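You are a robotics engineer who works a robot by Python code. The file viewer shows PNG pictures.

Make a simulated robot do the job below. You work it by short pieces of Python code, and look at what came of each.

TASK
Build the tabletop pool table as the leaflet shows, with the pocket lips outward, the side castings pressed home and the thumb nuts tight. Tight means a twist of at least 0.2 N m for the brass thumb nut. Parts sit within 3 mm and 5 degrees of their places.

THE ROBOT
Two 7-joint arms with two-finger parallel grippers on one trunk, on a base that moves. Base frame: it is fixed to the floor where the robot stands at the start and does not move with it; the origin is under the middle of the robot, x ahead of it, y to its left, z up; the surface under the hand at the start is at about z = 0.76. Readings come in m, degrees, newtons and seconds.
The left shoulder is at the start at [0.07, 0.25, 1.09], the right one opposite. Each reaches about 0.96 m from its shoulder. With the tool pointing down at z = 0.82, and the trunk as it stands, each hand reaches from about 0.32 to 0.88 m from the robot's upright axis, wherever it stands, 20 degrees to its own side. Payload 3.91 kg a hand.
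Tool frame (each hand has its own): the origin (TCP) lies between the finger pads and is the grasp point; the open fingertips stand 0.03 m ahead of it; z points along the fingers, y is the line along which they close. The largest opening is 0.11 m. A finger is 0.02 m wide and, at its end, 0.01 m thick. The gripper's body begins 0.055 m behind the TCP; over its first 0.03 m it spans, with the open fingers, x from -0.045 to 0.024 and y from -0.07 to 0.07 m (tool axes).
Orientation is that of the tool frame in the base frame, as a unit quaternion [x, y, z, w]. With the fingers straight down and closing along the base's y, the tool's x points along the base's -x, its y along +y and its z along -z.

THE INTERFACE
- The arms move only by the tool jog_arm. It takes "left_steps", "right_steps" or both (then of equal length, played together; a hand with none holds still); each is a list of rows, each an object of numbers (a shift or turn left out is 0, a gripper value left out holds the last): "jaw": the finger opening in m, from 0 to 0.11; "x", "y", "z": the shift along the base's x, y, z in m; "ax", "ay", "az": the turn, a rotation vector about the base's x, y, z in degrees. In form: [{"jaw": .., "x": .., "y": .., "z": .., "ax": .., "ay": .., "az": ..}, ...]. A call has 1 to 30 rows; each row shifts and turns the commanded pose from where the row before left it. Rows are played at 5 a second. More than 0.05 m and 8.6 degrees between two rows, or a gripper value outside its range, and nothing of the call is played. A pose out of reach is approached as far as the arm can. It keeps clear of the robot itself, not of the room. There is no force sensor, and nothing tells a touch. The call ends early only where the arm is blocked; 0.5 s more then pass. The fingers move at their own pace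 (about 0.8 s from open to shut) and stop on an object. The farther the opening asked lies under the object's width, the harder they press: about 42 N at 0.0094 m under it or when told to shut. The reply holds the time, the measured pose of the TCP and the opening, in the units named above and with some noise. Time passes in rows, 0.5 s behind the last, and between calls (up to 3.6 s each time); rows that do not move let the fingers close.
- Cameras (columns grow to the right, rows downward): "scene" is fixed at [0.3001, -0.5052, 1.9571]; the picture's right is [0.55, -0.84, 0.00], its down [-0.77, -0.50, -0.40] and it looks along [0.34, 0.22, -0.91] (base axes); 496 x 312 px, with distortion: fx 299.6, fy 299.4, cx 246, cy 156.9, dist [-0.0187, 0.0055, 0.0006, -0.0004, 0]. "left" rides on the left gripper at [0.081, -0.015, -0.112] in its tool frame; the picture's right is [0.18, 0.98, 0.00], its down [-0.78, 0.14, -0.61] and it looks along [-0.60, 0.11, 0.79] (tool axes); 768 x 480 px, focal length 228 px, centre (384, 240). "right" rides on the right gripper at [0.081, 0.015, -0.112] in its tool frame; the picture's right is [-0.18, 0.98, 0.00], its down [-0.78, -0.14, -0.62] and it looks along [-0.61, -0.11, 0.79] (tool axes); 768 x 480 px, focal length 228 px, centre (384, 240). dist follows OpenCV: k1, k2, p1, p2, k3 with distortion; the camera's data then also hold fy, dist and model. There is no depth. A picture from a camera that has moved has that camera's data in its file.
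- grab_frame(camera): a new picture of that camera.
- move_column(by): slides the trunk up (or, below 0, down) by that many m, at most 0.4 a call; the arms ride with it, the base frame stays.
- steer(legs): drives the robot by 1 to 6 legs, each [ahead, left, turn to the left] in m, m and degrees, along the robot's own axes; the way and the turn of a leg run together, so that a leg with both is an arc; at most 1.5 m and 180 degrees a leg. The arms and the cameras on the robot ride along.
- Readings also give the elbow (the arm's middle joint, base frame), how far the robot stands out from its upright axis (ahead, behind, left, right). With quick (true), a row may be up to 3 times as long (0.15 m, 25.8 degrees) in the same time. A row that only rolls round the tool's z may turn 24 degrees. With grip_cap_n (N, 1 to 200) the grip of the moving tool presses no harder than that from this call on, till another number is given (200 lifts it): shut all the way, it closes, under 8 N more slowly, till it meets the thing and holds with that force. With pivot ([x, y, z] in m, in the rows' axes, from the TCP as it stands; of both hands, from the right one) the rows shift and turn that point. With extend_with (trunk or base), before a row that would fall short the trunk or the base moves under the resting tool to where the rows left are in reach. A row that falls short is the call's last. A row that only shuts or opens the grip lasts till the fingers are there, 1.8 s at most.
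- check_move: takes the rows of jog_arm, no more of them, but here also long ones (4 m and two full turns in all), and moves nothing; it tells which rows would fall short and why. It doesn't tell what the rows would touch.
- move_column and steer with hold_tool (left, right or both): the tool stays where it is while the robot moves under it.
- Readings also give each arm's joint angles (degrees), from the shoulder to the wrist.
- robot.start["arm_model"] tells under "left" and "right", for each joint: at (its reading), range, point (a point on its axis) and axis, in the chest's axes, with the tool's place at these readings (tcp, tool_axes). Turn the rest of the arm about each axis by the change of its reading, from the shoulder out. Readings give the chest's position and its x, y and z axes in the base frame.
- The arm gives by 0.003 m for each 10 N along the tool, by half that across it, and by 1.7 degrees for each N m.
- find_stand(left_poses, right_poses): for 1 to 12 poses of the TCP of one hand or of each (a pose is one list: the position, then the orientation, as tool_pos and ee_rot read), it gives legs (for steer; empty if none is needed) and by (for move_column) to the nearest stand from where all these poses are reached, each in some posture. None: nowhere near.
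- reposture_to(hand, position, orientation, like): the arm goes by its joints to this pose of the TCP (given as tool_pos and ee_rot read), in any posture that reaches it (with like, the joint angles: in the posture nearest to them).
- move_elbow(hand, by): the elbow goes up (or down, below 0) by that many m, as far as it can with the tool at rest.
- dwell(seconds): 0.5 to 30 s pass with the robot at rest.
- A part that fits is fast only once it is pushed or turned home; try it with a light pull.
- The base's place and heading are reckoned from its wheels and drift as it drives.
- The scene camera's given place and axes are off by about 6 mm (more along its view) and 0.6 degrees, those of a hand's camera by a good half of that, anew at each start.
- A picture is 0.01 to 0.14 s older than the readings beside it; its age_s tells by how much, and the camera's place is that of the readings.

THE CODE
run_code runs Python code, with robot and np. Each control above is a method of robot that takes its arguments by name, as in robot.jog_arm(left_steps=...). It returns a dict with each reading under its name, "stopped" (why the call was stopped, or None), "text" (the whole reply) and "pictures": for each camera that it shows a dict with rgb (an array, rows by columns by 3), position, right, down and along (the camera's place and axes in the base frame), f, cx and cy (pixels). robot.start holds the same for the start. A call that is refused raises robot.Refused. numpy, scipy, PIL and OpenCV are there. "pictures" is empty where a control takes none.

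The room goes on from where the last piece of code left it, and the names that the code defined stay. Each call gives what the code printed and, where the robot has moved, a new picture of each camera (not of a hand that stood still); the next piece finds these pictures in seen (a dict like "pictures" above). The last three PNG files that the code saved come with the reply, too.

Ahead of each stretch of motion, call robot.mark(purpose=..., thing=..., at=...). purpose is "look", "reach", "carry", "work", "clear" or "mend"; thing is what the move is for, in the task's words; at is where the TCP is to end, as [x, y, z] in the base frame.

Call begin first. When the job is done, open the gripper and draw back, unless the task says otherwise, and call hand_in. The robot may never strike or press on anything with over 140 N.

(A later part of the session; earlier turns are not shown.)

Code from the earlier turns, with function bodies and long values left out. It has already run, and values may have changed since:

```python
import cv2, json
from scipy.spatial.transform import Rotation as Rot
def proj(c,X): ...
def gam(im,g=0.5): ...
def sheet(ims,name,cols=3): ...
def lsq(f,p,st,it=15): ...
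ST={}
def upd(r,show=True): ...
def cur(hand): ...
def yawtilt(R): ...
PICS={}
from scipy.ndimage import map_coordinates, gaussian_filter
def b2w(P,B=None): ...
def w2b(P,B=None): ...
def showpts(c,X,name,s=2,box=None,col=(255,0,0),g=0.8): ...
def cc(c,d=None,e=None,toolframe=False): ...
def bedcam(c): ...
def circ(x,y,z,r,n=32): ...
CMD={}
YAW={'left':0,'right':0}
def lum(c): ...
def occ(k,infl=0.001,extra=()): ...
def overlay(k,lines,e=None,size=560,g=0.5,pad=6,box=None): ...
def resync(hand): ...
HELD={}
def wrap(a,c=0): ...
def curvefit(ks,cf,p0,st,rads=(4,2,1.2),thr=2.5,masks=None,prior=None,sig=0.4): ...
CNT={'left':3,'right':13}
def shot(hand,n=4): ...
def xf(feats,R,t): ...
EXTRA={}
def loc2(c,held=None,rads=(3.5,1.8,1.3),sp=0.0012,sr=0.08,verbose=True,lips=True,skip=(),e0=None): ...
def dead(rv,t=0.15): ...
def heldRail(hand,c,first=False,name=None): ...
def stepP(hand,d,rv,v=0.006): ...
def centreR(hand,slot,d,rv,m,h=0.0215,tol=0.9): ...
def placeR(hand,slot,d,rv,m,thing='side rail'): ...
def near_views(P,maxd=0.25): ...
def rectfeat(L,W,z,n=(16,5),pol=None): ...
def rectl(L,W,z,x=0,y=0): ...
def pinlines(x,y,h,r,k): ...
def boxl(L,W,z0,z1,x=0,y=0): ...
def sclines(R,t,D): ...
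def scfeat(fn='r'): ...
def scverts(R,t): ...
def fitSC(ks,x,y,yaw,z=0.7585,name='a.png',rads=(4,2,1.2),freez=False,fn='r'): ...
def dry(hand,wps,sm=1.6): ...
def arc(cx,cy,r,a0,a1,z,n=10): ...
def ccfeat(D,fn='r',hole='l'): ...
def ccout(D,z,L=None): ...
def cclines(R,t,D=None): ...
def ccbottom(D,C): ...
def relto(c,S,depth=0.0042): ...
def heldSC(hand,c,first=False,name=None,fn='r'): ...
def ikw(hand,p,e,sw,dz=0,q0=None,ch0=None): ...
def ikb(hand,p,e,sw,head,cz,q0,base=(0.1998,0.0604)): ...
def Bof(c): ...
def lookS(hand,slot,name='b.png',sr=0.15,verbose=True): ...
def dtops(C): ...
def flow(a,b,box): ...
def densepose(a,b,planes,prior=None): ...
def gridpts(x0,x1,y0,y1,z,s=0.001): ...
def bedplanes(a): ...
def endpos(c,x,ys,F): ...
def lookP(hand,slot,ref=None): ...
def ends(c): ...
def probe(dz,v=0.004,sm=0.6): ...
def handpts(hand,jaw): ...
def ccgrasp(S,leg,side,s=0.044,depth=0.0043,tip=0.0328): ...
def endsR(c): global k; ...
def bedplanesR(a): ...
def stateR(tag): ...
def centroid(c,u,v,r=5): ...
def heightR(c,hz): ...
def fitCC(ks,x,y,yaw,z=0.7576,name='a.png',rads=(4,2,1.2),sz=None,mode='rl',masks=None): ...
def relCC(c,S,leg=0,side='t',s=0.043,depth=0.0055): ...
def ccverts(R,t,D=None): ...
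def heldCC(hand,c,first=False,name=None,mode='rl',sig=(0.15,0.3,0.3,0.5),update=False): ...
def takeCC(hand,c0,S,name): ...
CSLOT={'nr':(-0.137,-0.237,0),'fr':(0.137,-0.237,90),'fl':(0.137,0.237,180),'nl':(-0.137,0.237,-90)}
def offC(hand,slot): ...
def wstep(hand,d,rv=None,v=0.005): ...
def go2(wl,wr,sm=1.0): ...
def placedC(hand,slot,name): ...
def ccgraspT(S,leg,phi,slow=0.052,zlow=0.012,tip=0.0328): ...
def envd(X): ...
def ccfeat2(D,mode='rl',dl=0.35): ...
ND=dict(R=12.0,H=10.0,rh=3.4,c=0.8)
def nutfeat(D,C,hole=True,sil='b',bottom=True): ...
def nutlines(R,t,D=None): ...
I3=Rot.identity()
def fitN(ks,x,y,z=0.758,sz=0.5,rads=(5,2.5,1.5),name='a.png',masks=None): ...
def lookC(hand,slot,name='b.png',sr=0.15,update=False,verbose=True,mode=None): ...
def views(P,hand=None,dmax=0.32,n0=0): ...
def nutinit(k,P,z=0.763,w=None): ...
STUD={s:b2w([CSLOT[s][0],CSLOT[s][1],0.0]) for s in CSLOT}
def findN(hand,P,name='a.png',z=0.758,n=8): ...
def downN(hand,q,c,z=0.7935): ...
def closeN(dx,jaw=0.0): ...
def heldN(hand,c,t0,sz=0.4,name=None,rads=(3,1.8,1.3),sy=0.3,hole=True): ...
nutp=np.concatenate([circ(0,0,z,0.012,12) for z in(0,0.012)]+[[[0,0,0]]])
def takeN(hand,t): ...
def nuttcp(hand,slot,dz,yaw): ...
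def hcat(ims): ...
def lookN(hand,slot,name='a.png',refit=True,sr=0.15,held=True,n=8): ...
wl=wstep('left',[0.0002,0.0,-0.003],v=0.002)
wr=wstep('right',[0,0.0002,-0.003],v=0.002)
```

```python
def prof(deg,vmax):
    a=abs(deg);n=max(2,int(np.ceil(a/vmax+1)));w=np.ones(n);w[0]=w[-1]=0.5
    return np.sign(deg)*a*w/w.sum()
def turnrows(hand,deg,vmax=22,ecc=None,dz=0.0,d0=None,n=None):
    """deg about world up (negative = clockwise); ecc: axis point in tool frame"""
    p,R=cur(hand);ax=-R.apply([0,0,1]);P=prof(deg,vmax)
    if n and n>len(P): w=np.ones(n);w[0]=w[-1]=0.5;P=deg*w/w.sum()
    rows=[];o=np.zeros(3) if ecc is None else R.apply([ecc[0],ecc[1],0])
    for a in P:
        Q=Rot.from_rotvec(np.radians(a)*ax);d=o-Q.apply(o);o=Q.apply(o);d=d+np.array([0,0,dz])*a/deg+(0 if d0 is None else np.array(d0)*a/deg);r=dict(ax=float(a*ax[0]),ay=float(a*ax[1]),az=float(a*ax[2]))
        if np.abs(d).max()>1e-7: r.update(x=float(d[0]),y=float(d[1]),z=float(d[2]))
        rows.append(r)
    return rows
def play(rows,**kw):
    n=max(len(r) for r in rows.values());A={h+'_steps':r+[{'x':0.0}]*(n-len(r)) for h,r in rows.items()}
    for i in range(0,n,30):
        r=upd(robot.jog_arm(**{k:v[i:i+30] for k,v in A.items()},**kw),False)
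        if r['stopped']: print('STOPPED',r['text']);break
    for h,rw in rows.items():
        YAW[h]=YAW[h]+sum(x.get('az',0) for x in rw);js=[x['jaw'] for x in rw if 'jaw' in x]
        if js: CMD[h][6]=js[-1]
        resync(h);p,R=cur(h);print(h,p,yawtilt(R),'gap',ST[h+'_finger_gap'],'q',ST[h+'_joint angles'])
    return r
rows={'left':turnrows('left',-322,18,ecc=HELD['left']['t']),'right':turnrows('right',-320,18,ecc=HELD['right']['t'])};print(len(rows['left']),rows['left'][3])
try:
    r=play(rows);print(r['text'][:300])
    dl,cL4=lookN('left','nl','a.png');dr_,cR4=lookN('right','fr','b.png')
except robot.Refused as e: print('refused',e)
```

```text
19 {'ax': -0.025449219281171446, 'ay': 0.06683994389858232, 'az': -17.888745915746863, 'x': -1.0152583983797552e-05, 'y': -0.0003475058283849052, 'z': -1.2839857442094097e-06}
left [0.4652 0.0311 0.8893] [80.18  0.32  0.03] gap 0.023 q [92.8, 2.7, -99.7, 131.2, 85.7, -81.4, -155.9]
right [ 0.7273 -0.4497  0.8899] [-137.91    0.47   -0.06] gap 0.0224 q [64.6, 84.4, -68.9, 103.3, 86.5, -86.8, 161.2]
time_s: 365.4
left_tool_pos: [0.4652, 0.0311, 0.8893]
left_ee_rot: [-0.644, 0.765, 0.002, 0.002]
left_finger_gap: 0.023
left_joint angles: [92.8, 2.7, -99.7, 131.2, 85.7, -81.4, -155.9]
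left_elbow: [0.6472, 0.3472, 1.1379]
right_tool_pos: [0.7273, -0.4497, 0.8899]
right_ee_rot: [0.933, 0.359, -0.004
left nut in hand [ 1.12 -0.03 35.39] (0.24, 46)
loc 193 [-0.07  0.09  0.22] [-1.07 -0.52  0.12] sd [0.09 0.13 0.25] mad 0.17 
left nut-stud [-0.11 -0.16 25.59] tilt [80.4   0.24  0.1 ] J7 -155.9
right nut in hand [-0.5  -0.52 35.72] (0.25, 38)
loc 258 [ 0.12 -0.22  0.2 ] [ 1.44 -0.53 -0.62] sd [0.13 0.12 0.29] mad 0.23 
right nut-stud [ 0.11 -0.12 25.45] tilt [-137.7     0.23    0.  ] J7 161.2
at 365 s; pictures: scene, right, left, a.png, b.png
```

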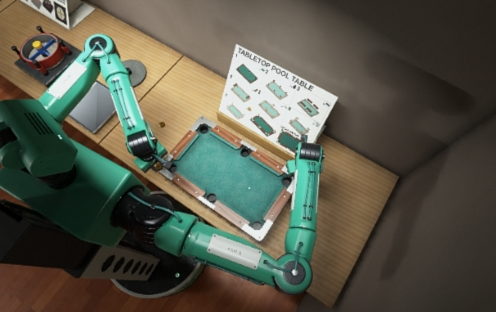

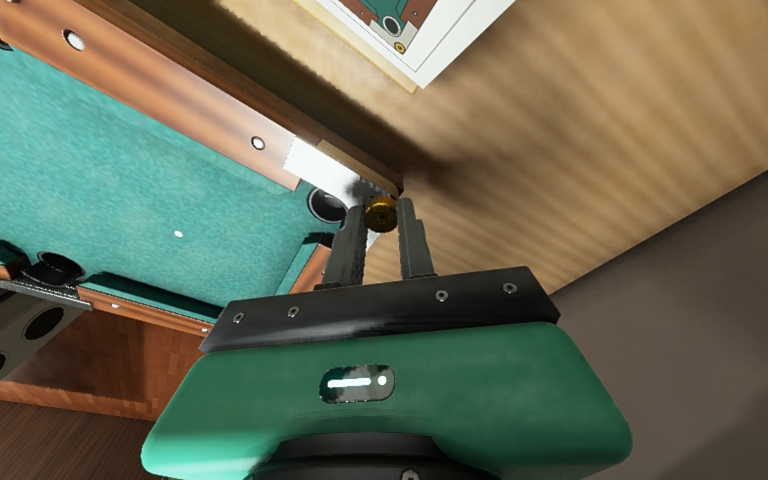

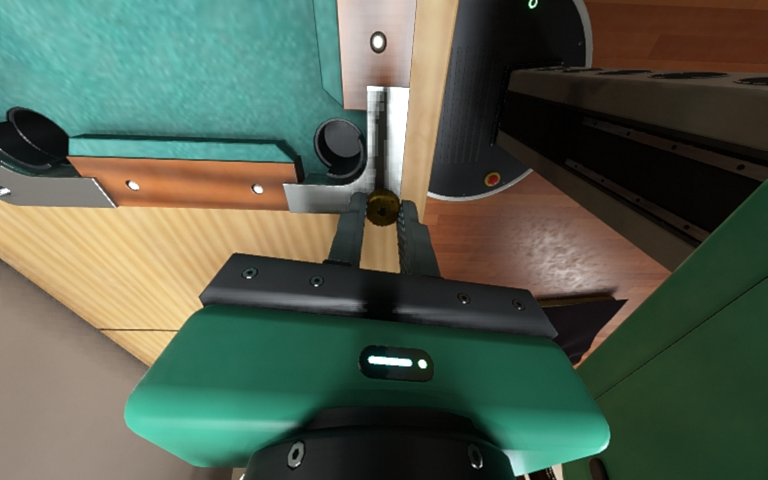

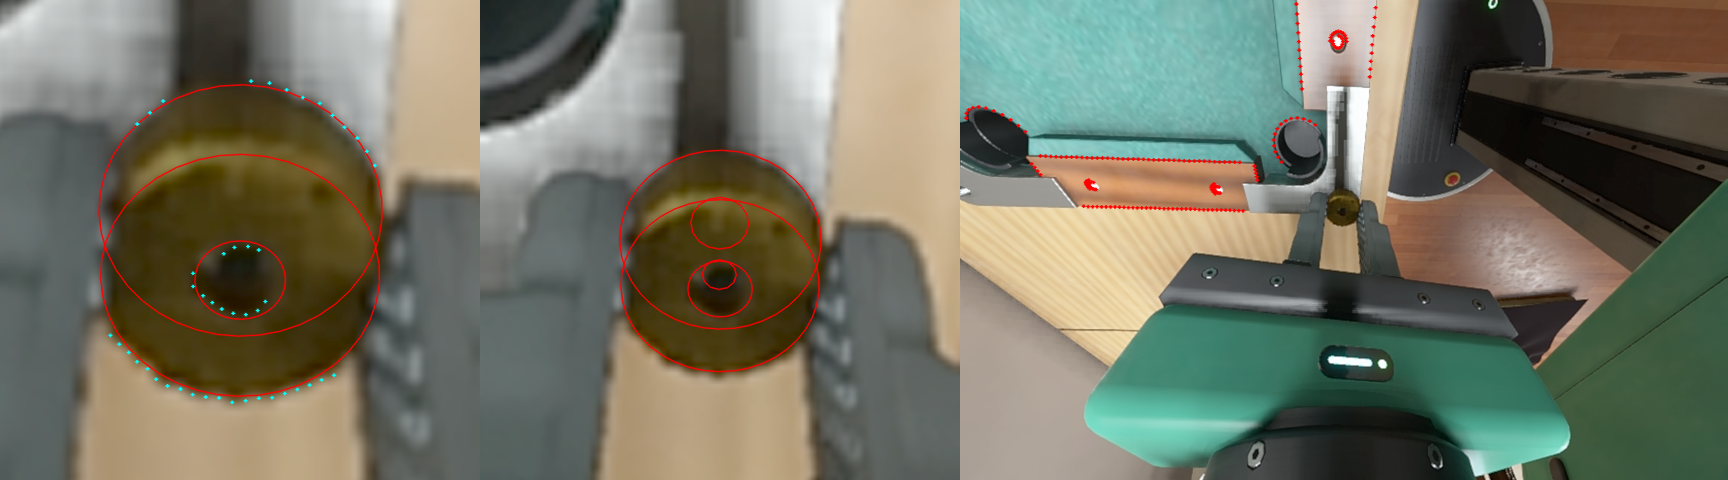

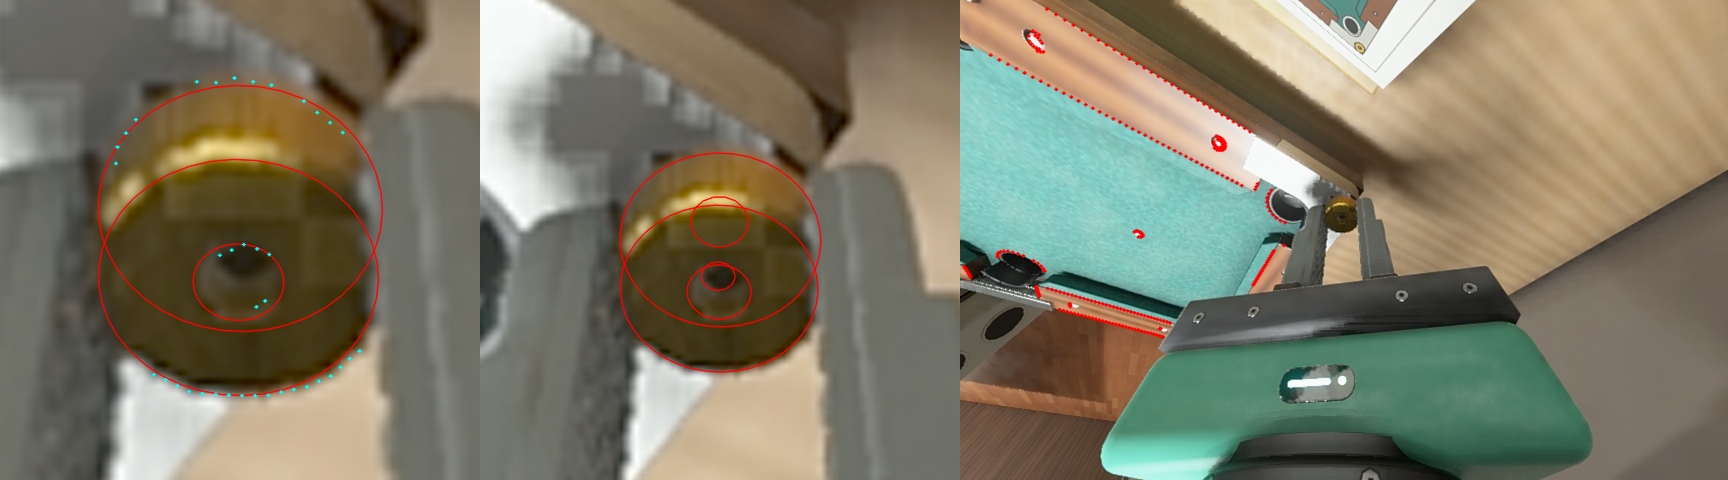

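```python
AX={'left':np.array([0,-0.00015]),'right':np.array([0,-0.00055])}
def axisoff(hand,slot,c):
    k=cc(c);p,R=k['tp'];P=p+R.apply([AX[hand][0],AX[hand][1],0.03]);d=P-STUD[slot];d[2]=p[2]-STUD[slot][2];return d
def J7(h): return ST[h+'_joint angles'][6]
def backdeg(h): return min(326,(160-J7(h)) if h=='left' else (J7(h)+160))
def fwddeg(h): return -min(326,(J7(h)+160) if h=='left' else (160-J7(h)))
def back(D,deg=None,jaw=0.033):
    rows={}
    for h,d0 in D.items(): rows[h]=[{'jaw':jaw}]+turnrows(h,backdeg(h) if deg is None else deg[h],23,d0=d0)
    return play(rows)
def lookO(hand,slot,hN,name='a.png',n=8):
    """open hand: localise on the bed, fit the nut's height on the stud"""
    c=shot(hand,n);x,y,_=CSLOT[slot];EXTRA['nut'+slot]=dict(verts=[nutp+[x,y,hN]]);k=loc2(c,sr=0.15);kb=bedcam(c);Cn=kb['position']-[x,y,hN];M=occ(k,0.0004)
    def cf(p,k): return xf(nutfeat(ND,Cn,bottom=False),I3,np.array([x,y,0])+p/1e3)
    p,e,E=curvefit([kb],cf,[0,0,hN*1e3],0.1,rads=(2.5,1.5,1.2),thr=2,prior=lambda p:[p[0]/0.05,p[1]/0.05],masks=[M])
    d=axisoff(hand,slot,c);print(hand,'axis-stud, tcp height',(d*1e3).round(2),'nut',p.round(2),e,'e',yawtilt(k['tp'][1]),'J7',c['q'][6])
    if name: sheet([hcat([overlay(kb,nutlines(I3,np.array([x,y,0])+p/1e3)+[circ(x,y,0.0335,0.002,12)],E[0],size=480,g=0.6,pad=14),showpts(k,c['uv'],None,1.0,g=0.7)])],name,1)
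    return d,p/1e3,c
SL={'left':'nl','right':'fr'}
oL=axisoff('left','nl',cL4);oR=axisoff('right','fr',cR4);print(oL*1e3,oR*1e3)
back({'left':[-oL[0],-oL[1],0],'right':[-oR[0]*0.7,-oR[1]*0.7,0]})
oL,nL,cL5=lookO('left','nl',0.0255,'a.png');oR,nR,cR5=lookO('right','fr',0.0255,'b.png')
```

```text
[ 0.0333321   0.91182911 61.39320849] [ 0.42200247  0.16110586 61.24875746]
left [0.4655 0.0294 0.8854] [35.89  0.11  0.33] gap 0.0326 q [77.3, 4.1, -90.7, 130.9, 79.4, -97.3, 157.4]
right [ 0.7277 -0.4496  0.886 ] [-176.68    0.11   -0.  ] gap 0.0326 q [64.2, 84.5, -68.8, 103.5, 86.3, -86.2, -159.8]
loc 164 [ 0.04 -0.1   0.23] [-0.36 -0.05  1.29] sd [0.12 0.12 0.35] mad 0.12 
left axis-stud, tcp height [ 1.01 -0.35 58.66] nut [-0.04  0.04 25.11] (0.42, 43) e [36.12  0.21  0.31] J7 157.4
loc 289 [-0.09 -0.03  0.01] [1.53 0.07 1.24] sd [0.21 0.25 0.36] mad 0.19 
right axis-stud, tcp height [ 1.29  1.03 59.21] nut [-0.01 -0.08 25.81] (0.33, 44) e [-176.67    0.09    0.09] J7 -159.8
at 369 s; pictures: scene, right, left, a.png, b.png
```

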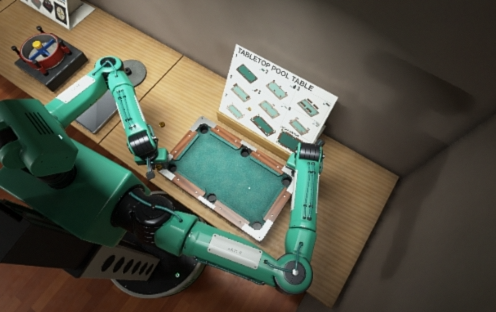

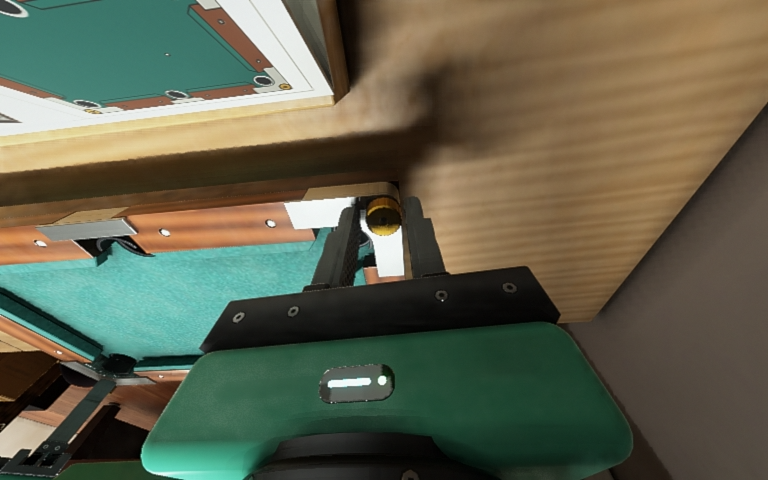

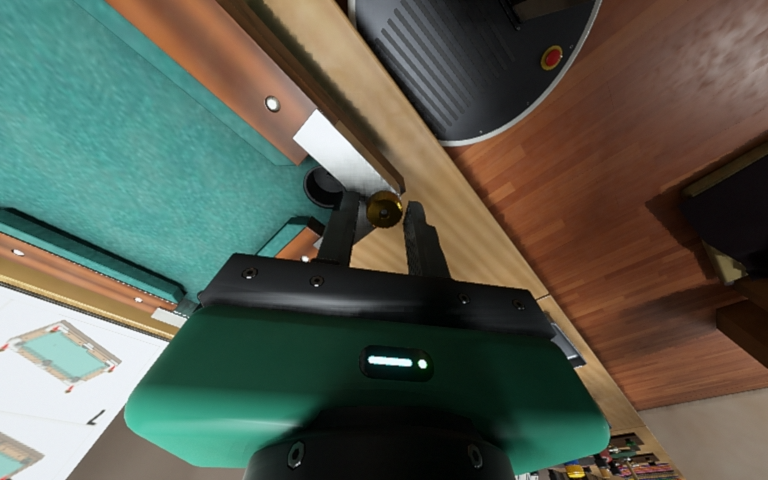

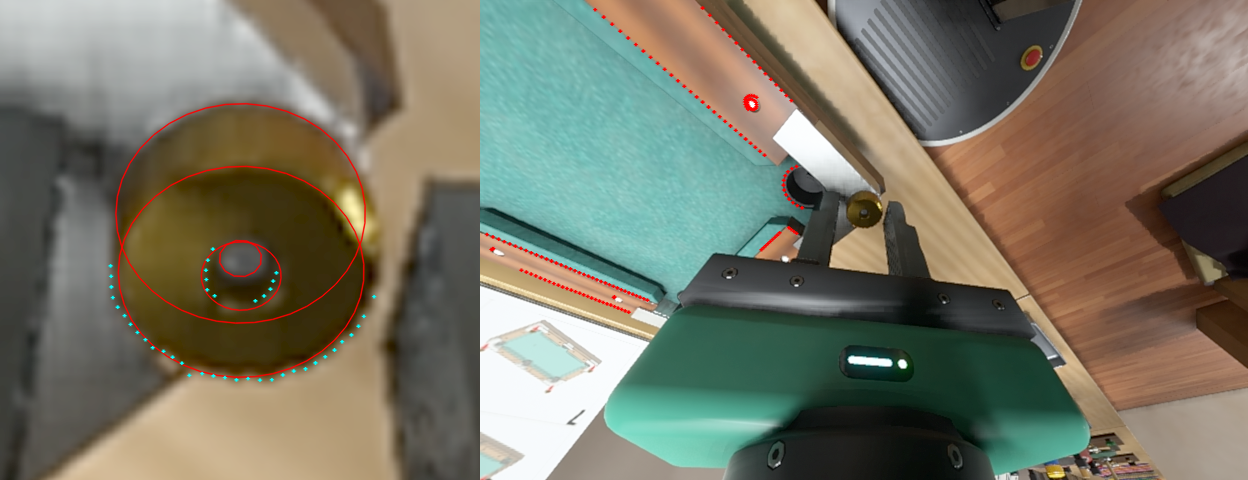

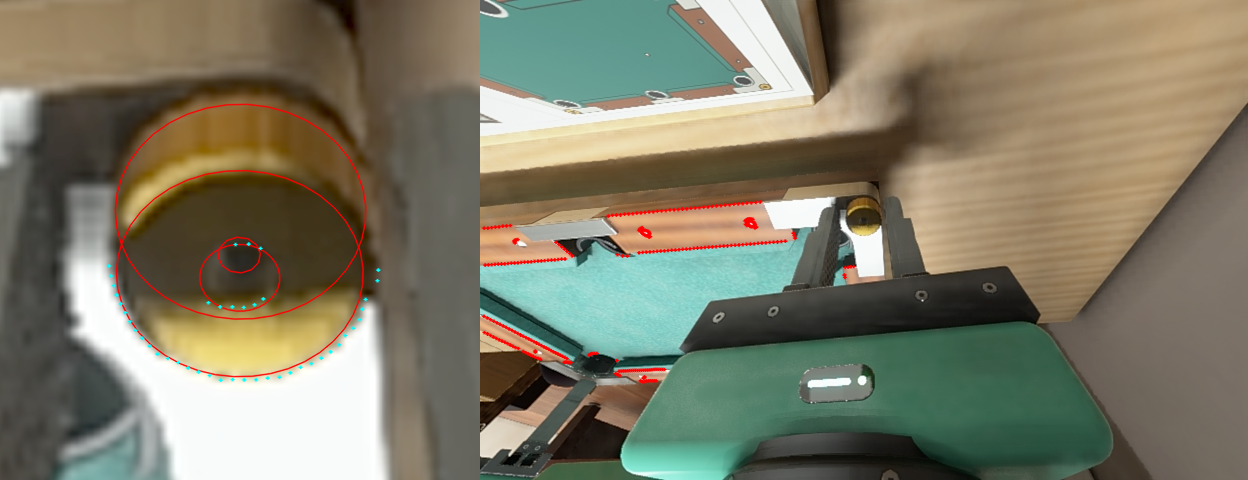

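```python
def fwd(O,dz,deg=None,cap=30,g=0.7,vmax=22):
    rows={}
    for h,o in O.items():
        rows[h]=[dict(x=float(-g*o[0]),y=float(-g*o[1]),jaw=0.029),{'jaw':0.0}]+turnrows(h,fwddeg(h) if deg is None else deg[h],vmax,dz=dz[h] if isinstance(dz,dict) else dz)
    y0={h:yawtilt(cur(h)[1])[0]+sum(x.get('az',0) for x in rows[h]) for h in rows}
    r=play(rows,grip_cap_n=cap)
    for h in rows: print(h,'turned',round(sum(x.get('az',0) for x in rows[h]),1),'yaw deficit',round(float(wrap(yawtilt(cur(h)[1])[0]-y0[h],0)),2))
    return r
fwd({'left':oL,'right':oR},{'left':-0.0013,'right':-0.0017})
oL,nL,cL6=lookO('left','nl',0.024,'a.png');oR,nR,cR6=lookO('right','fr',0.024,'b.png')
```

```text
left [0.4636 0.0302 0.8844] [78.23  0.41 -0.04] gap 0.0225 q [92.3, 2.4, -100.2, 131.1, 85.0, -81.4, -157.7]
right [ 0.7276 -0.4504  0.8854] [-136.57   -0.11    0.04] gap 0.0234 q [58.3, 84.5, -62.7, 103.4, 86.1, -86.2, 159.9]
left turned -317.4 yaw deficit -0.27
right turned -319.8 yaw deficit -0.09
loc 191 [0.03 0.01 0.23] [ 0.42 -0.5   1.04] sd [0.09 0.13 0.26] mad 0.18 
left axis-stud, tcp height [ 0.01  0.13 57.41] nut [-0.03  0.   24.33] (0.2, 32) e [78.46  0.44 -0.02] J7 -157.7
loc 265 [ 0.11 -0.16  0.14] [1.17 0.37 0.84] sd [0.12 0.12 0.26] mad 0.24 
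right axis-stud, tcp height [ 0.67  0.51 58.21] nut [ 0.01 -0.01 24.67] (0.1, 28) e [-136.42   -0.3     0.07] J7 159.9
at 373 s; pictures: scene, right, left, a.png, b.png
```

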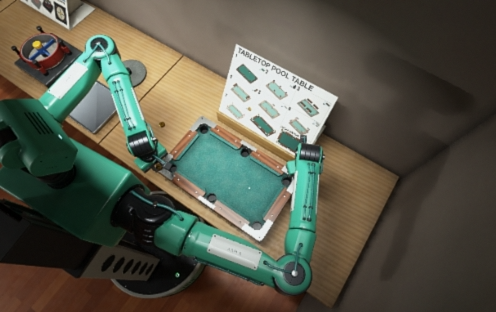

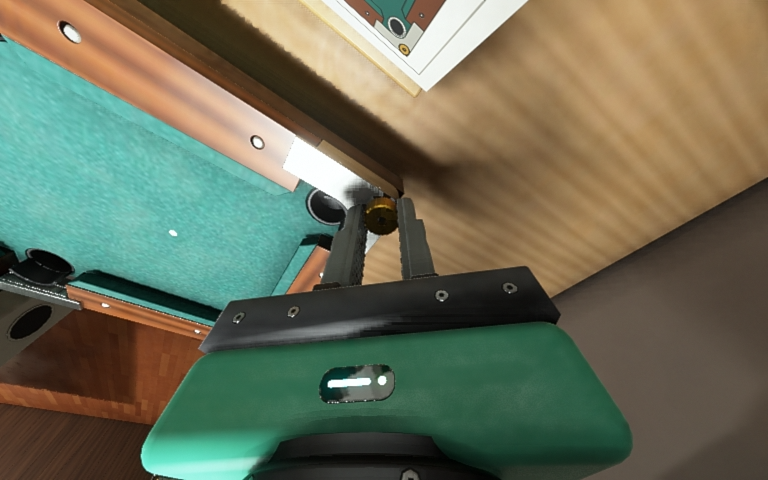

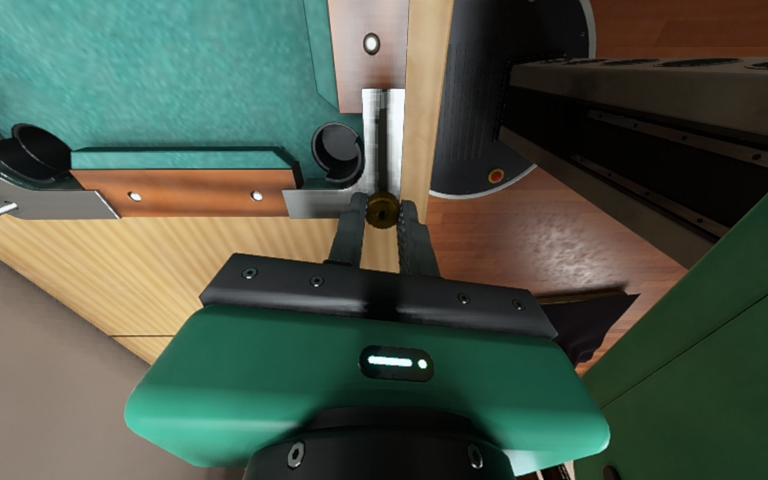

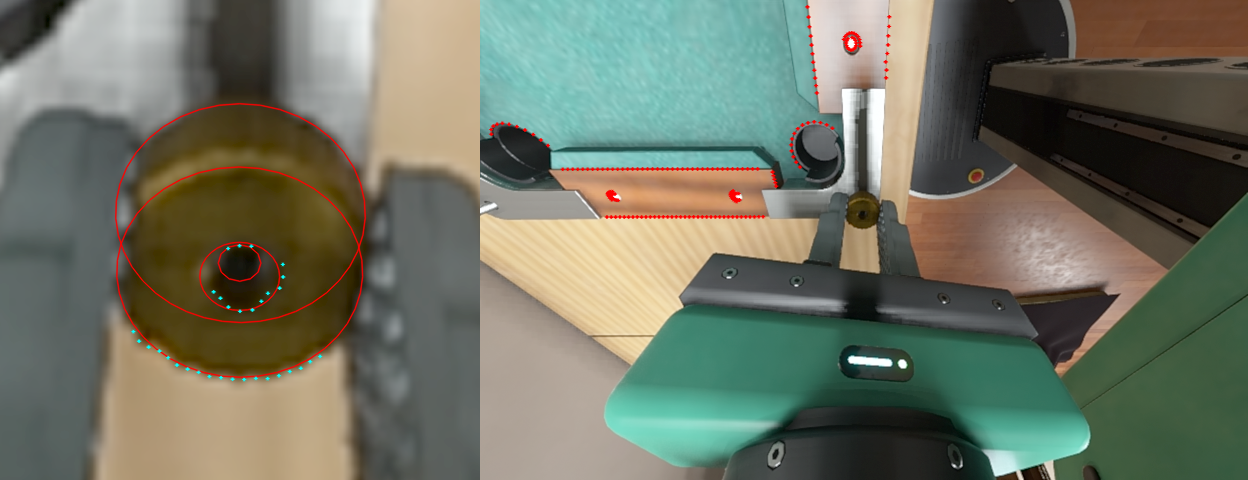

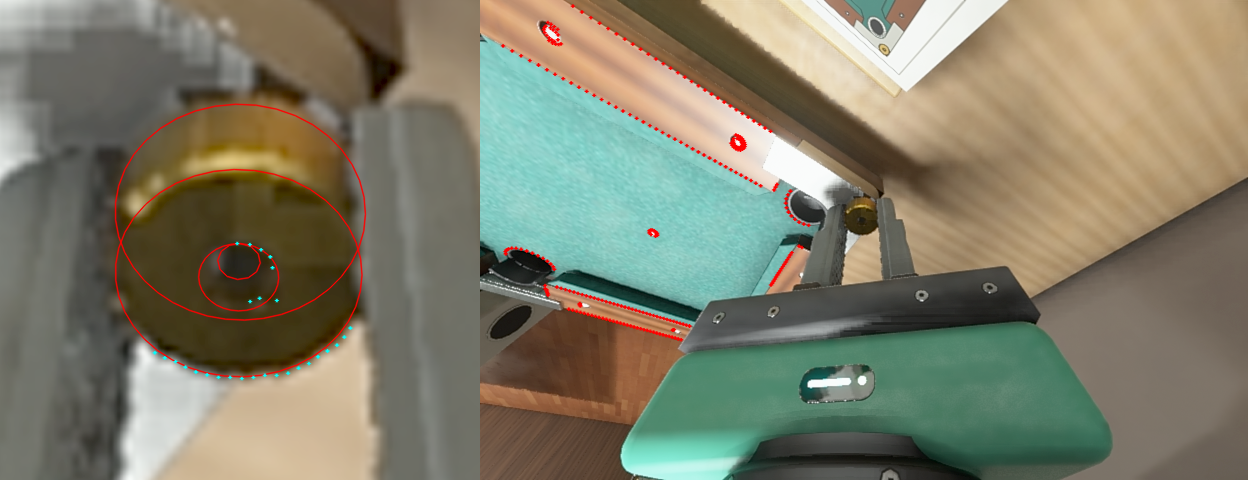

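```python
print(ST['time_s'])
back({'left':[0,0,0],'right':[-oR[0]*0.6,-oR[1]*0.6,0]});print(ST['time_s'])
oL,nL,cL5=lookO('left','nl',0.0243,None);oR,nR,cR5=lookO('right','fr',0.0243,None)
fwd({'left':oL,'right':oR},{'left':-0.0008,'right':-0.0010});print(ST['time_s'])
oL,nL,cL6=lookO('left','nl',0.023,'a.png');oR,nR,cR6=lookO('right','fr',0.023,'b.png')
```

```text
373.4
left [0.4637 0.0307 0.8847] [36.11  0.14  0.44] gap 0.0326 q [77.1, 4.1, -90.5, 131.2, 79.4, -97.7, 157.9]
right [ 0.7276 -0.4506  0.8843] [-176.56    0.11   -0.23] gap 0.0332 q [61.4, 84.5, -65.9, 103.4, 86.5, -86.2, -160.3]
377.3
loc 163 [ 0.01 -0.12  0.29] [-0.67 -0.37  1.58] sd [0.13 0.13 0.35] mad 0.13 
left axis-stud, tcp height [-1.11  0.67 58.25] nut [-0.03  0.02 24.42] (0.26, 46) e [36.4   0.24  0.37] J7 157.9
loc 284 [ 0.02 -0.06  0.11] [ 0.65 -0.24  0.98] sd [0.22 0.29 0.38] mad 0.21 
right axis-stud, tcp height [ 0.33 -0.1  57.25] nut [-0.01 -0.09 25.08] (0.29, 42) e [-176.46    0.05   -0.25] J7 -160.3
left [0.4645 0.0308 0.8829] [77.82  0.79  0.25] gap 0.023 q [92.4, 2.2, -100.5, 130.8, 85.4, -81.2, -158.3]
right [ 0.7255 -0.4492  0.8839] [-137.29   -0.17    0.19] gap 0.0229 q [57.8, 84.5, -62.6, 103.6, 85.8, -85.7, 160.5]
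left turned -317.9 yaw deficit -0.4
right turned -320.3 yaw deficit -0.43
381.7
loc 195 [0.03 0.13 0.21] [-0.32 -1.27  1.65] sd [0.09 0.13 0.27] mad 0.22 
left axis-stud, tcp height [ 0.01  0.17 56.52] nut [ 0.01  0.   23.65] (0.14, 31) e [78.02  0.8   0.38] J7 -158.3
loc 260 [ 0.12 -0.2   0.19] [ 3.15 -0.81  0.54] sd [0.12 0.12 0.27] mad 0.25 
right axis-stud, tcp height [ 0.65  0.51 56.41] nut [ 0.02 -0.03 24.02] (0.17, 32) e [-137.1    -0.4     0.24] J7 160.5
at 382 s; pictures: scene, a.png, b.png
```

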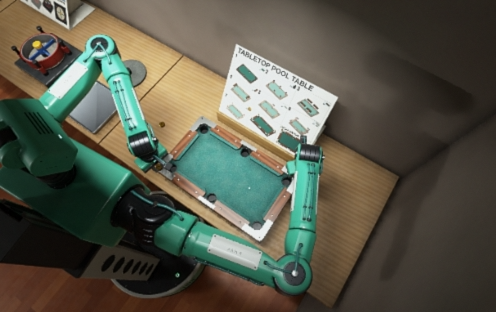

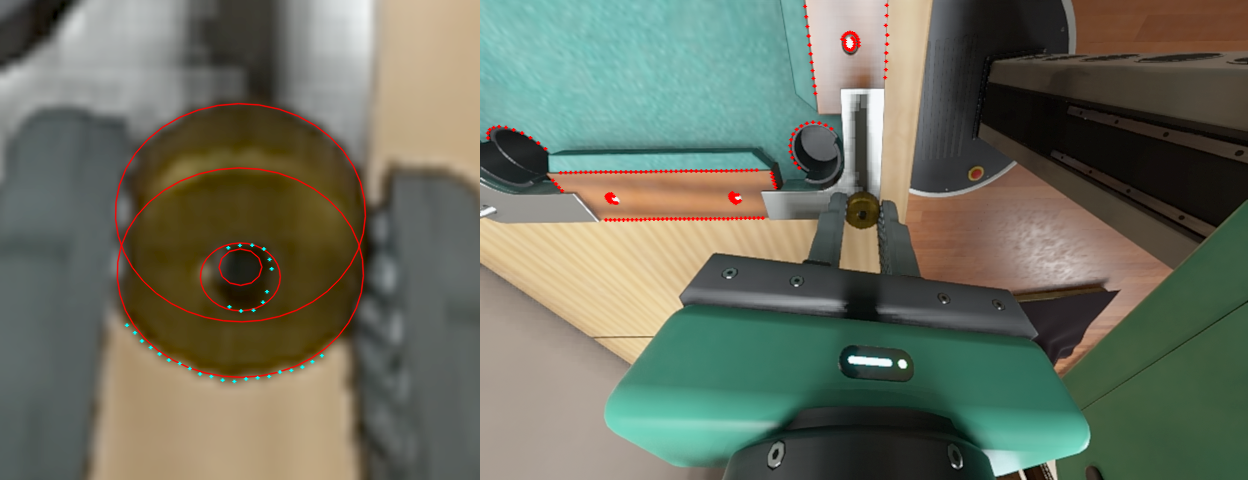

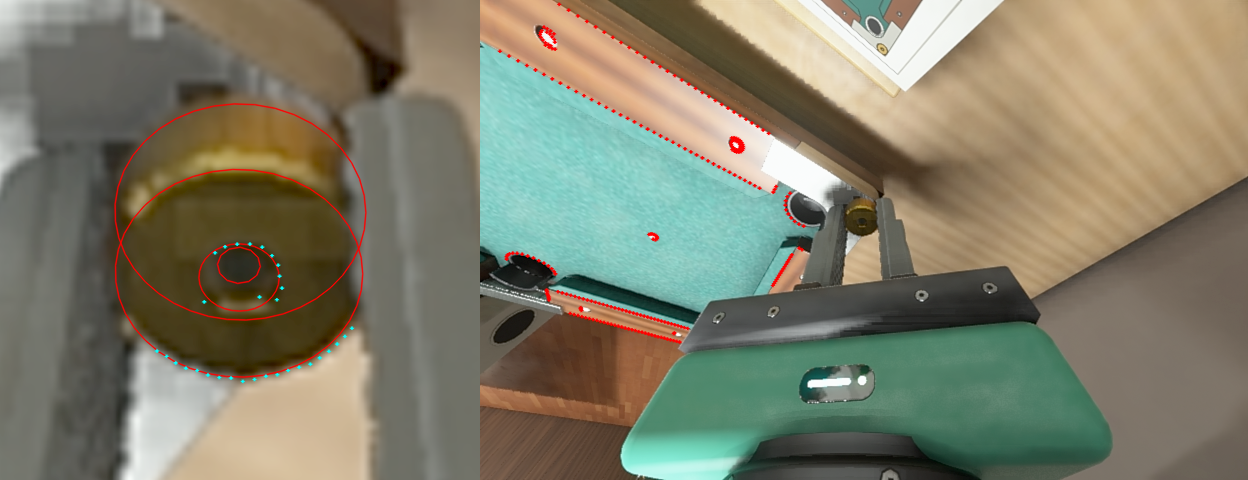

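```python
hL,hR=0.0236,0.0238
for it in range(2):
    back({'left':[0,0,0],'right':[0,0,0]})
    oL,nL,cL5=lookO('left','nl',hL,None);oR,nR,cR5=lookO('right','fr',hR,None)
    fwd({'left':oL,'right':oR},{'left':float(np.clip(0.056-oL[2],-0.001,0.0005)),'right':float(np.clip(0.056-oR[2],-0.001,0.0005))},g=0.5)
    hL-=0.0008;hR-=0.0008
    oL,nL,cL6=lookO('left','nl',hL,'a.png');oR,nR,cR6=lookO('right','fr',hR,'b.png')
```

```text
left [0.465  0.0298 0.8823] [36.62 -0.04  0.98] gap 0.0331 q [77.2, 4.0, -90.9, 130.5, 79.8, -97.2, 157.8]
right [ 0.7258 -0.4488  0.8824] [-176.22   -0.23    0.01] gap 0.0327 q [60.1, 84.7, -64.9, 103.8, 86.1, -85.8, -160.4]
loc 157 [ 0.02 -0.11  0.16] [-0.33 -0.61  1.43] sd [0.14 0.13 0.36] mad 0.13 
left axis-stud, tcp height [ 0.28 -0.29 55.7 ] nut [-0.04  0.02 23.41] (0.35, 45) e [36.78  0.06  0.93] J7 157.8
loc 269 [ 0.06  0.09 -0.06] [ 1.72 -1.48  1.34] sd [0.22 0.28 0.37] mad 0.19 
right axis-stud, tcp height [-0.3   0.37 55.72] nut [-0.01 -0.07 23.85] (0.23, 37) e [-176.28   -0.15   -0.06] J7 -160.4
left [0.4647 0.0301 0.8821] [78.39  1.26  0.45] gap 0.0227 q [91.6, 2.0, -100.5, 130.4, 85.1, -82.0, -157.7]
right [ 0.7274 -0.4504  0.8824] [-137.18   -0.21    0.08] gap 0.0227 q [56.9, 84.6, -62.0, 103.5, 85.7, -85.5, 160.2]
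left turned -317.8 yaw deficit -0.48
right turned -320.4 yaw deficit -0.56
loc 193 [-0.05  0.13  0.2 ] [-0.51 -0.85  0.94] sd [0.08 0.13 0.26] mad 0.15 
left axis-stud, tcp height [-0.05  0.11 55.01] nut [-0.    0.   22.94] (0.26, 34) e [78.58  1.18  0.57] J7 -157.7
loc 262 [ 0.01 -0.18  0.33] [ 0.65 -0.23  0.48] sd [0.12 0.12 0.26] mad 0.26 
right axis-stud, tcp height [ 0.02 -0.11 54.86] nut [ 0.02 -0.03 23.07] (0.2, 32) e [-136.86   -0.35    0.2 ] J7 160.2
left [0.4648 0.03   0.8835] [36.72  0.07  0.94] gap 0.0324 q [75.2, 4.0, -89.9, 130.5, 78.8, -99.2, 157.6]
right [ 0.726  -0.4494  0.8836] [-176.79    0.      0.11] gap 0.0331 q [55.3, 84.3, -59.9, 103.7, 85.6, -86.3, -159.8]
loc 159 [0.03 0.02 0.17] [-0.61 -0.46  1.49] sd [0.13 0.13 0.36] mad 0.13 
left axis-stud, tcp height [-0.21  0.08 56.96] nut [-0.02  0.01 22.66] (0.3, 46) e [36.89  0.07  0.98] J7 157.6
loc 273 [0.1 0.  0.1] [ 1.59 -0.49  0.78] sd [0.21 0.28 0.36] mad 0.19 
right axis-stud, tcp height [-0.3   0.72 56.35] nut [-0.01 -0.1  23.04] (0.31, 43) e [-176.69   -0.      0.02] J7 -159.8
left [0.4641 0.0318 0.8825] [78.96  1.14  0.84] gap 0.0229 q [91.5, 2.3, -100.9, 130.3, 85.0, -81.5, -157.5]
right [ 0.7272 -0.4495  0.8839] [-136.67   -0.45   -0.19] gap 0.0231 q [51.6, 84.3, -56.4, 103.4, 85.5, -85.8, 159.6]
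left turned -317.6 yaw deficit -0.2
right turned -319.8 yaw deficit -0.08
loc 189 [-0.08  0.15  0.19] [ 0.22 -2.46  0.63] sd [0.08 0.13 0.25] mad 0.13 
left axis-stud, tcp height [-0.15  0.16 55.11] nut [-0.02  0.   22.77] (0.17, 33) e [79.14  1.03  0.98] J7 -157.5
loc 245 [-0.02 -0.16  0.28] [ 0.9  -1.4  -0.16] sd [0.13 0.11 0.28] mad 0.23 
right axis-stud, tcp height [ 0.04 -0.22 55.71] nut [ 0.01 -0.   22.72] (0.28, 36) e [-136.39   -0.55   -0.06] J7 159.6
at 398 s; pictures: scene, a.png, b.png
```

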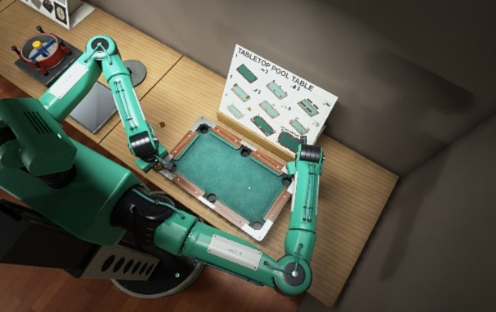

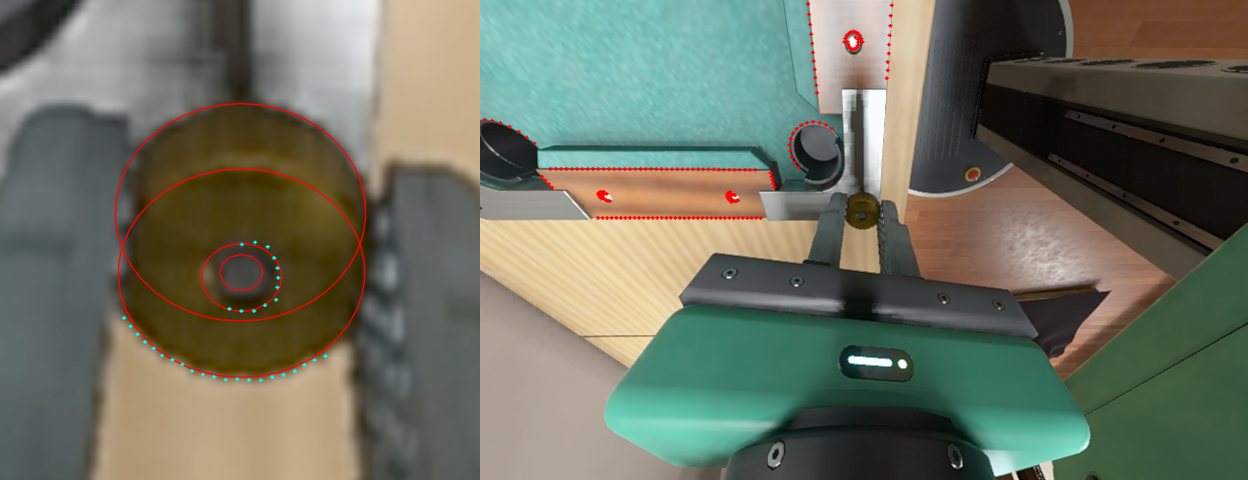

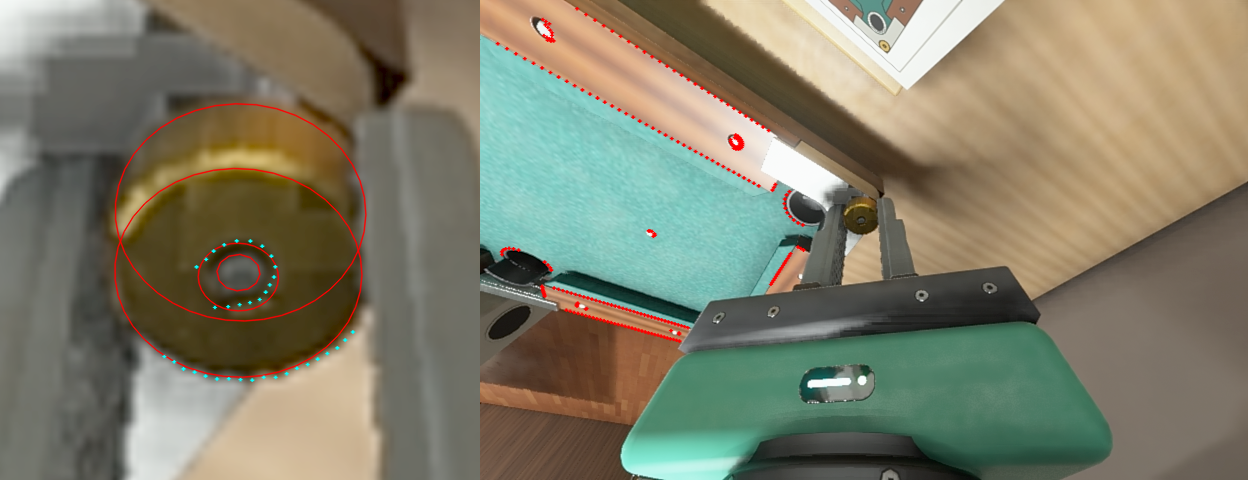

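```python
def relpose(a,b,slot,verbose=True):
    """dense: camera motion between two pictures, from the bed's top surfaces; returns world rotvec (deg), shift of TCP (mm)"""
    ka=cc(a);g=np.mgrid[-0.148:0.148:0.0015,-0.248:0.248:0.0015].reshape(2,-1).T;A_=np.abs(g)
    rail=((A_[:,0]>0.112)&(A_[:,1]<0.18)&(A_[:,1]>0.024))|((A_[:,1]>0.212)&(A_[:,0]<0.078));cloth=(A_[:,0]<0.085)&(A_[:,1]<0.185)
    X=b2w(np.c_[g,np.where(rail,0.018,0)][rail|cloth]);ok=((X-ka['position'])@ka['along']>0.04)&(np.linalg.norm(X-ka['position'],axis=1)<0.34);X=X[ok];u=proj(ka,X)
    ok=(u[:,0]>8)&(u[:,0]<760)&(u[:,1]>8)&(u[:,1]<472);X=X[ok];u=u[ok];M=cv2.dilate((occ(ka,0.004)|occ(dict(cc(b)),0.004)).astype(np.uint8),np.ones((9,9),np.uint8));ok=M[u[:,1].astype(int),u[:,0].astype(int)]==0;X=X[ok];u=u[ok]
    F=[gaussian_filter(lum(c),0.9) for c in(a,b)];F=[f-gaussian_filter(f,5) for f in F];Ia=map_coordinates(F[0],[u[:,1],u[:,0]],order=1);p0=ka['tp'][0]
    def f(p):
        Y=Rot.from_rotvec(np.radians(p[:3])).inv().apply(X-p0-p[3:6]/1e3)+p0;v=proj(ka,Y);r=map_coordinates(F[1],[v[:,1],v[:,0]],order=1)*p[6]-Ia
        return np.sign(r)*np.sqrt(8*(np.sqrt(1+r*r/4)-1))
    ca,cb=cc(a)['tp'],cc(b)['tp'];x0=np.r_[(cb[1]*ca[1].inv()).as_rotvec(degrees=True),(cb[0]-ca[0])*1e3,1]
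    p,e=lsq(f,x0,[.02,.02,.02,.05,.05,.05,.01],40)
    if verbose: print('rel rot',p[:3].round(3),'shift',p[3:6].round(2),'n',len(X),'cost %.2f'%(e/len(X)),'| loc',x0[:6].round(2))
    return p
def release(hands,jaw=0.033):
    A={h:shot(h,12) for h in hands}
    for h in hands: loc2(A[h],sr=0.15,verbose=False)
    play({h:[{'jaw':jaw}] for h in hands});out={}
    for h in hands:
        b=shot(h,12);loc2(b,sr=0.15,verbose=False);print(h,'J7',A[h]['q'][6],b['q'][6],end=' ');p=relpose(A[h],b,SL[h]);out[h]=-p[2]/1.7;print('   twist ~ %.2f N m'%out[h])
    return out
tq=release(['left','right'])
oL,nL,cL6=lookO('left','nl',0.0225,'a.png');oR,nR,cR6=lookO('right','fr',0.0225,'b.png')
```

```text
left [0.4641 0.0318 0.8826] [78.87  1.14  0.84] gap 0.0325 q [91.5, 2.3, -100.9, 130.3, 85.1, -81.5, -157.7]
right [ 0.7263 -0.4507  0.8828] [-136.67    0.13   -0.3 ] gap 0.0332 q [51.7, 84.1, -56.5, 103.3, 85.4, -86.4, 159.8]
left J7 -157.5 -157.7 rel rot [ 0.029  0.013 -0.141] shift [ 0.06  0.09 -0.  ] n 6761 cost 1.04 | loc [ 0.05 -0.02 -0.08 -0.06 -0.    0.04]
   twist ~ 0.08 N m
right J7 159.6 159.8 rel rot [-0.244  0.469 -0.202] shift [-1.11  0.3  -0.35] n 13911 cost 0.24 | loc [-0.23  0.5  -0.17 -1.14  0.33 -0.64]
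   twist ~ 0.12 N m
loc 184 [-0.03  0.14  0.19] [ 0.15 -2.47  0.58] sd [0.09 0.12 0.25] mad 0.16 
left axis-stud, tcp height [-0.21  0.18 55.15] nut [-0.09 -0.01 22.77] (0.21, 47) e [79.06  1.08  0.97] J7 -157.7
loc 255 [ 0.07 -0.17  0.12] [0.68 0.14 0.36] sd [0.12 0.11 0.27] mad 0.22 
right axis-stud, tcp height [-1.32  0.01 55.13] nut [ 0.05 -0.06 22.66] (0.22, 33) e [-136.56   -0.04   -0.24] J7 159.8
at 399 s; pictures: scene, right, left, a.png, b.png
```

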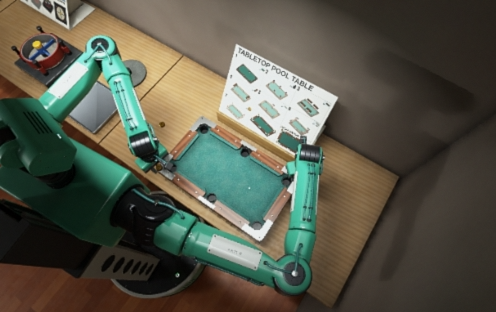

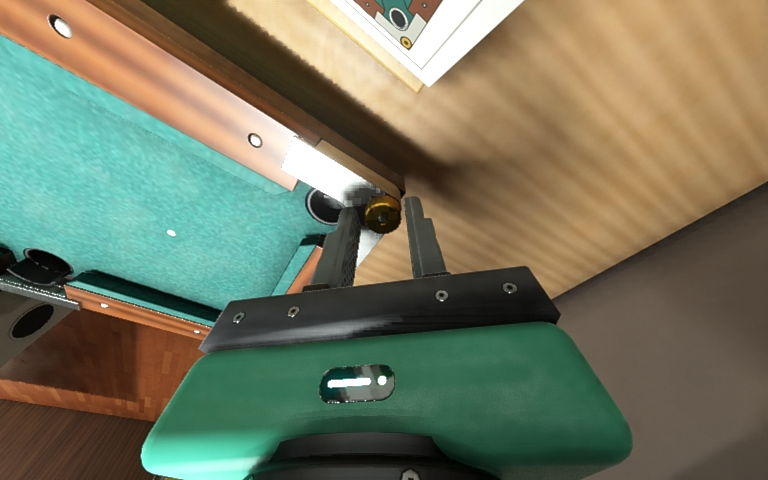

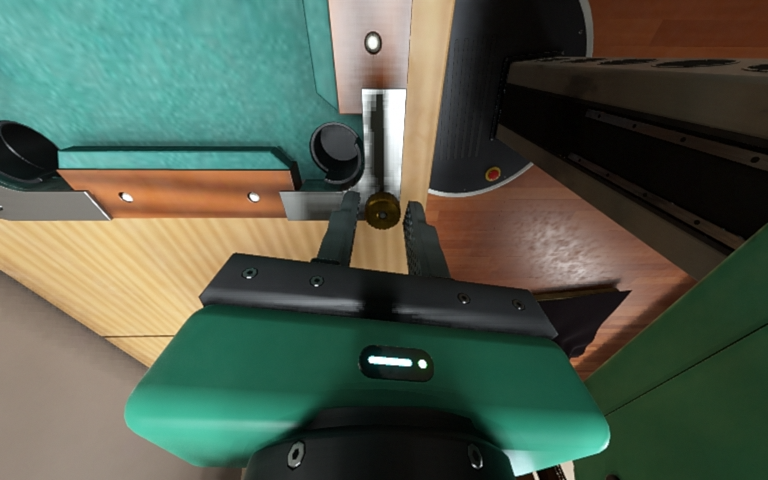

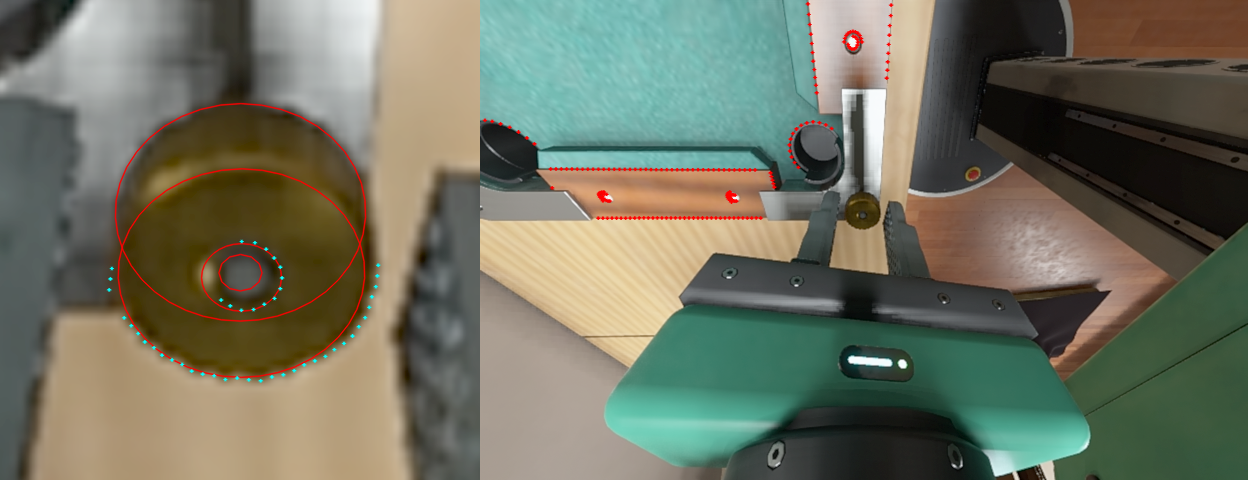

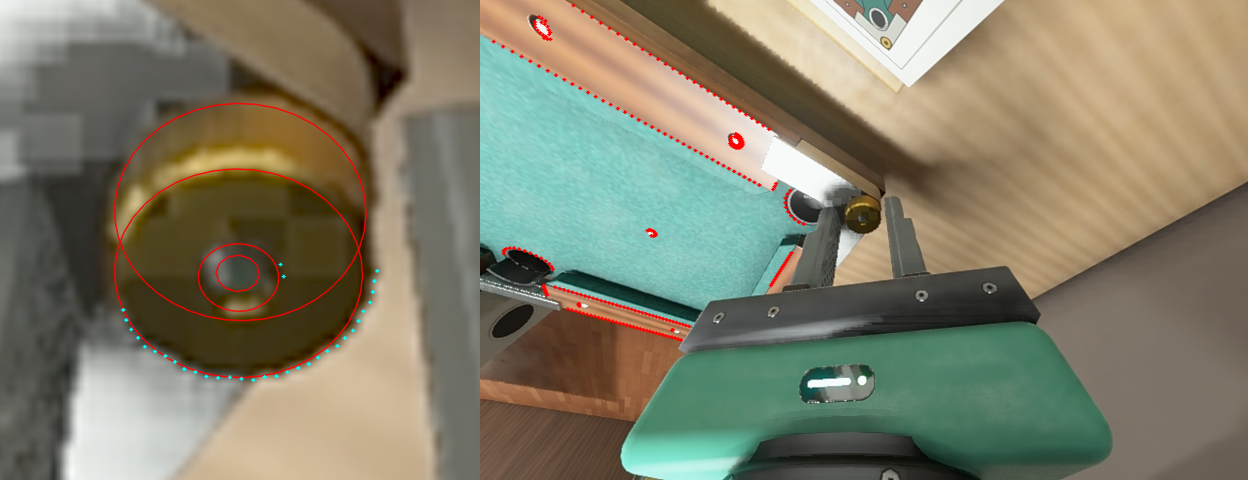

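```python
def ends(h,n0):
    o=[]
    for i in range(n0,CNT[h]+1):
        c=PICS[h[0].upper()+str(i)];j=c['q'][6]*(1 if h=='right' else -1)
        if 'e' in c and abs(j)>150: o.append((i,round(j),c['gap']))
    return o
print(CNT);print(ends('left',120));print(ends('right',129))
def nutview(c,slot,z=0.0335,w=0.017,s=14):
    """rectified view on the plane at stud-top height, centred on the stud"""
    k=cc(c);x,y,_=CSLOT[slot];C=w2b(k['position']);a=np.arctan2(C[1]-y,C[0]-x);ex=np.array([-np.sin(a),np.cos(a),0]);ey=-np.array([np.cos(a),np.sin(a),0])
    n=int(2*w*1e3*s);g=(np.arange(n)-n/2+0.5)/s/1e3;X=np.array([x,y,z])+g[None,:,None]*(-ex)+g[:,None,None]*ey;u=proj(k,b2w(X.reshape(-1,3))).reshape(n,n,2).astype(np.float32)
    return gam(cv2.remap(c['rgb'],u[...,0],u[...,1],cv2.INTER_CUBIC),0.55)
ims=[]
for h in('left','right'):
    L=[i for i,j,g in ends(h,120 if h=='left' else 129) if j>0];print(L)
    for i in L[:5]+L[-1:]:
        im=nutview(PICS[h[0].upper()+str(i)],SL[h],s=9);cv2.putText(im,str(i),(5,20),0,0.7,(255,255,255),2);n=im.shape[0];cv2.line(im,(0,n//2),(n//2-50,n//2),(255,0,0),1);cv2.line(im,(n//2+50,n//2),(n,n//2),(255,0,0),1);ims.append(im)
sheet(ims,'a.png',6)
```

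```text
{'left': 138, 'right': 148}
[(121, -164, 0.023), (122, -164, 0.023), (123, -164, 0.023), (124, -164, 0.023), (125, -163, 0.023), (126, -163, 0.023), (127, 156, 0.023), (128, -157, 0.0326), (129, 158, 0.0225), (130, -158, 0.0326), (131, 158, 0.023), (132, -158, 0.0331), (133, 158, 0.0227), (134, -158, 0.0324), (135, 158, 0.0229), (136, 158, 0.0229), (137, 158, 0.0325), (138, 158, 0.0325)]
[(130, -159, 0.0228), (131, -159, 0.0228), (132, -159, 0.0228), (133, -159, 0.0228), (134, -159, 0.0228), (135, -159, 0.0225), (136, -159, 0.0225), (137, 161, 0.0224), (138, -160, 0.0326), (139, 160, 0.0234), (140, -160, 0.0332), (141, 160, 0.0229), (142, -160, 0.0327), (143, 160, 0.0227), (144, -160, 0.0331), (145, 160, 0.0231), (146, 160, 0.0231), (147, 160, 0.0332), (148, 160, 0.0332)]
[127, 129, 131, 133, 135, 136, 137, 138]
[137, 139, 141, 143, 145, 146, 147, 148]
at 399 s; pictures: a.png
```

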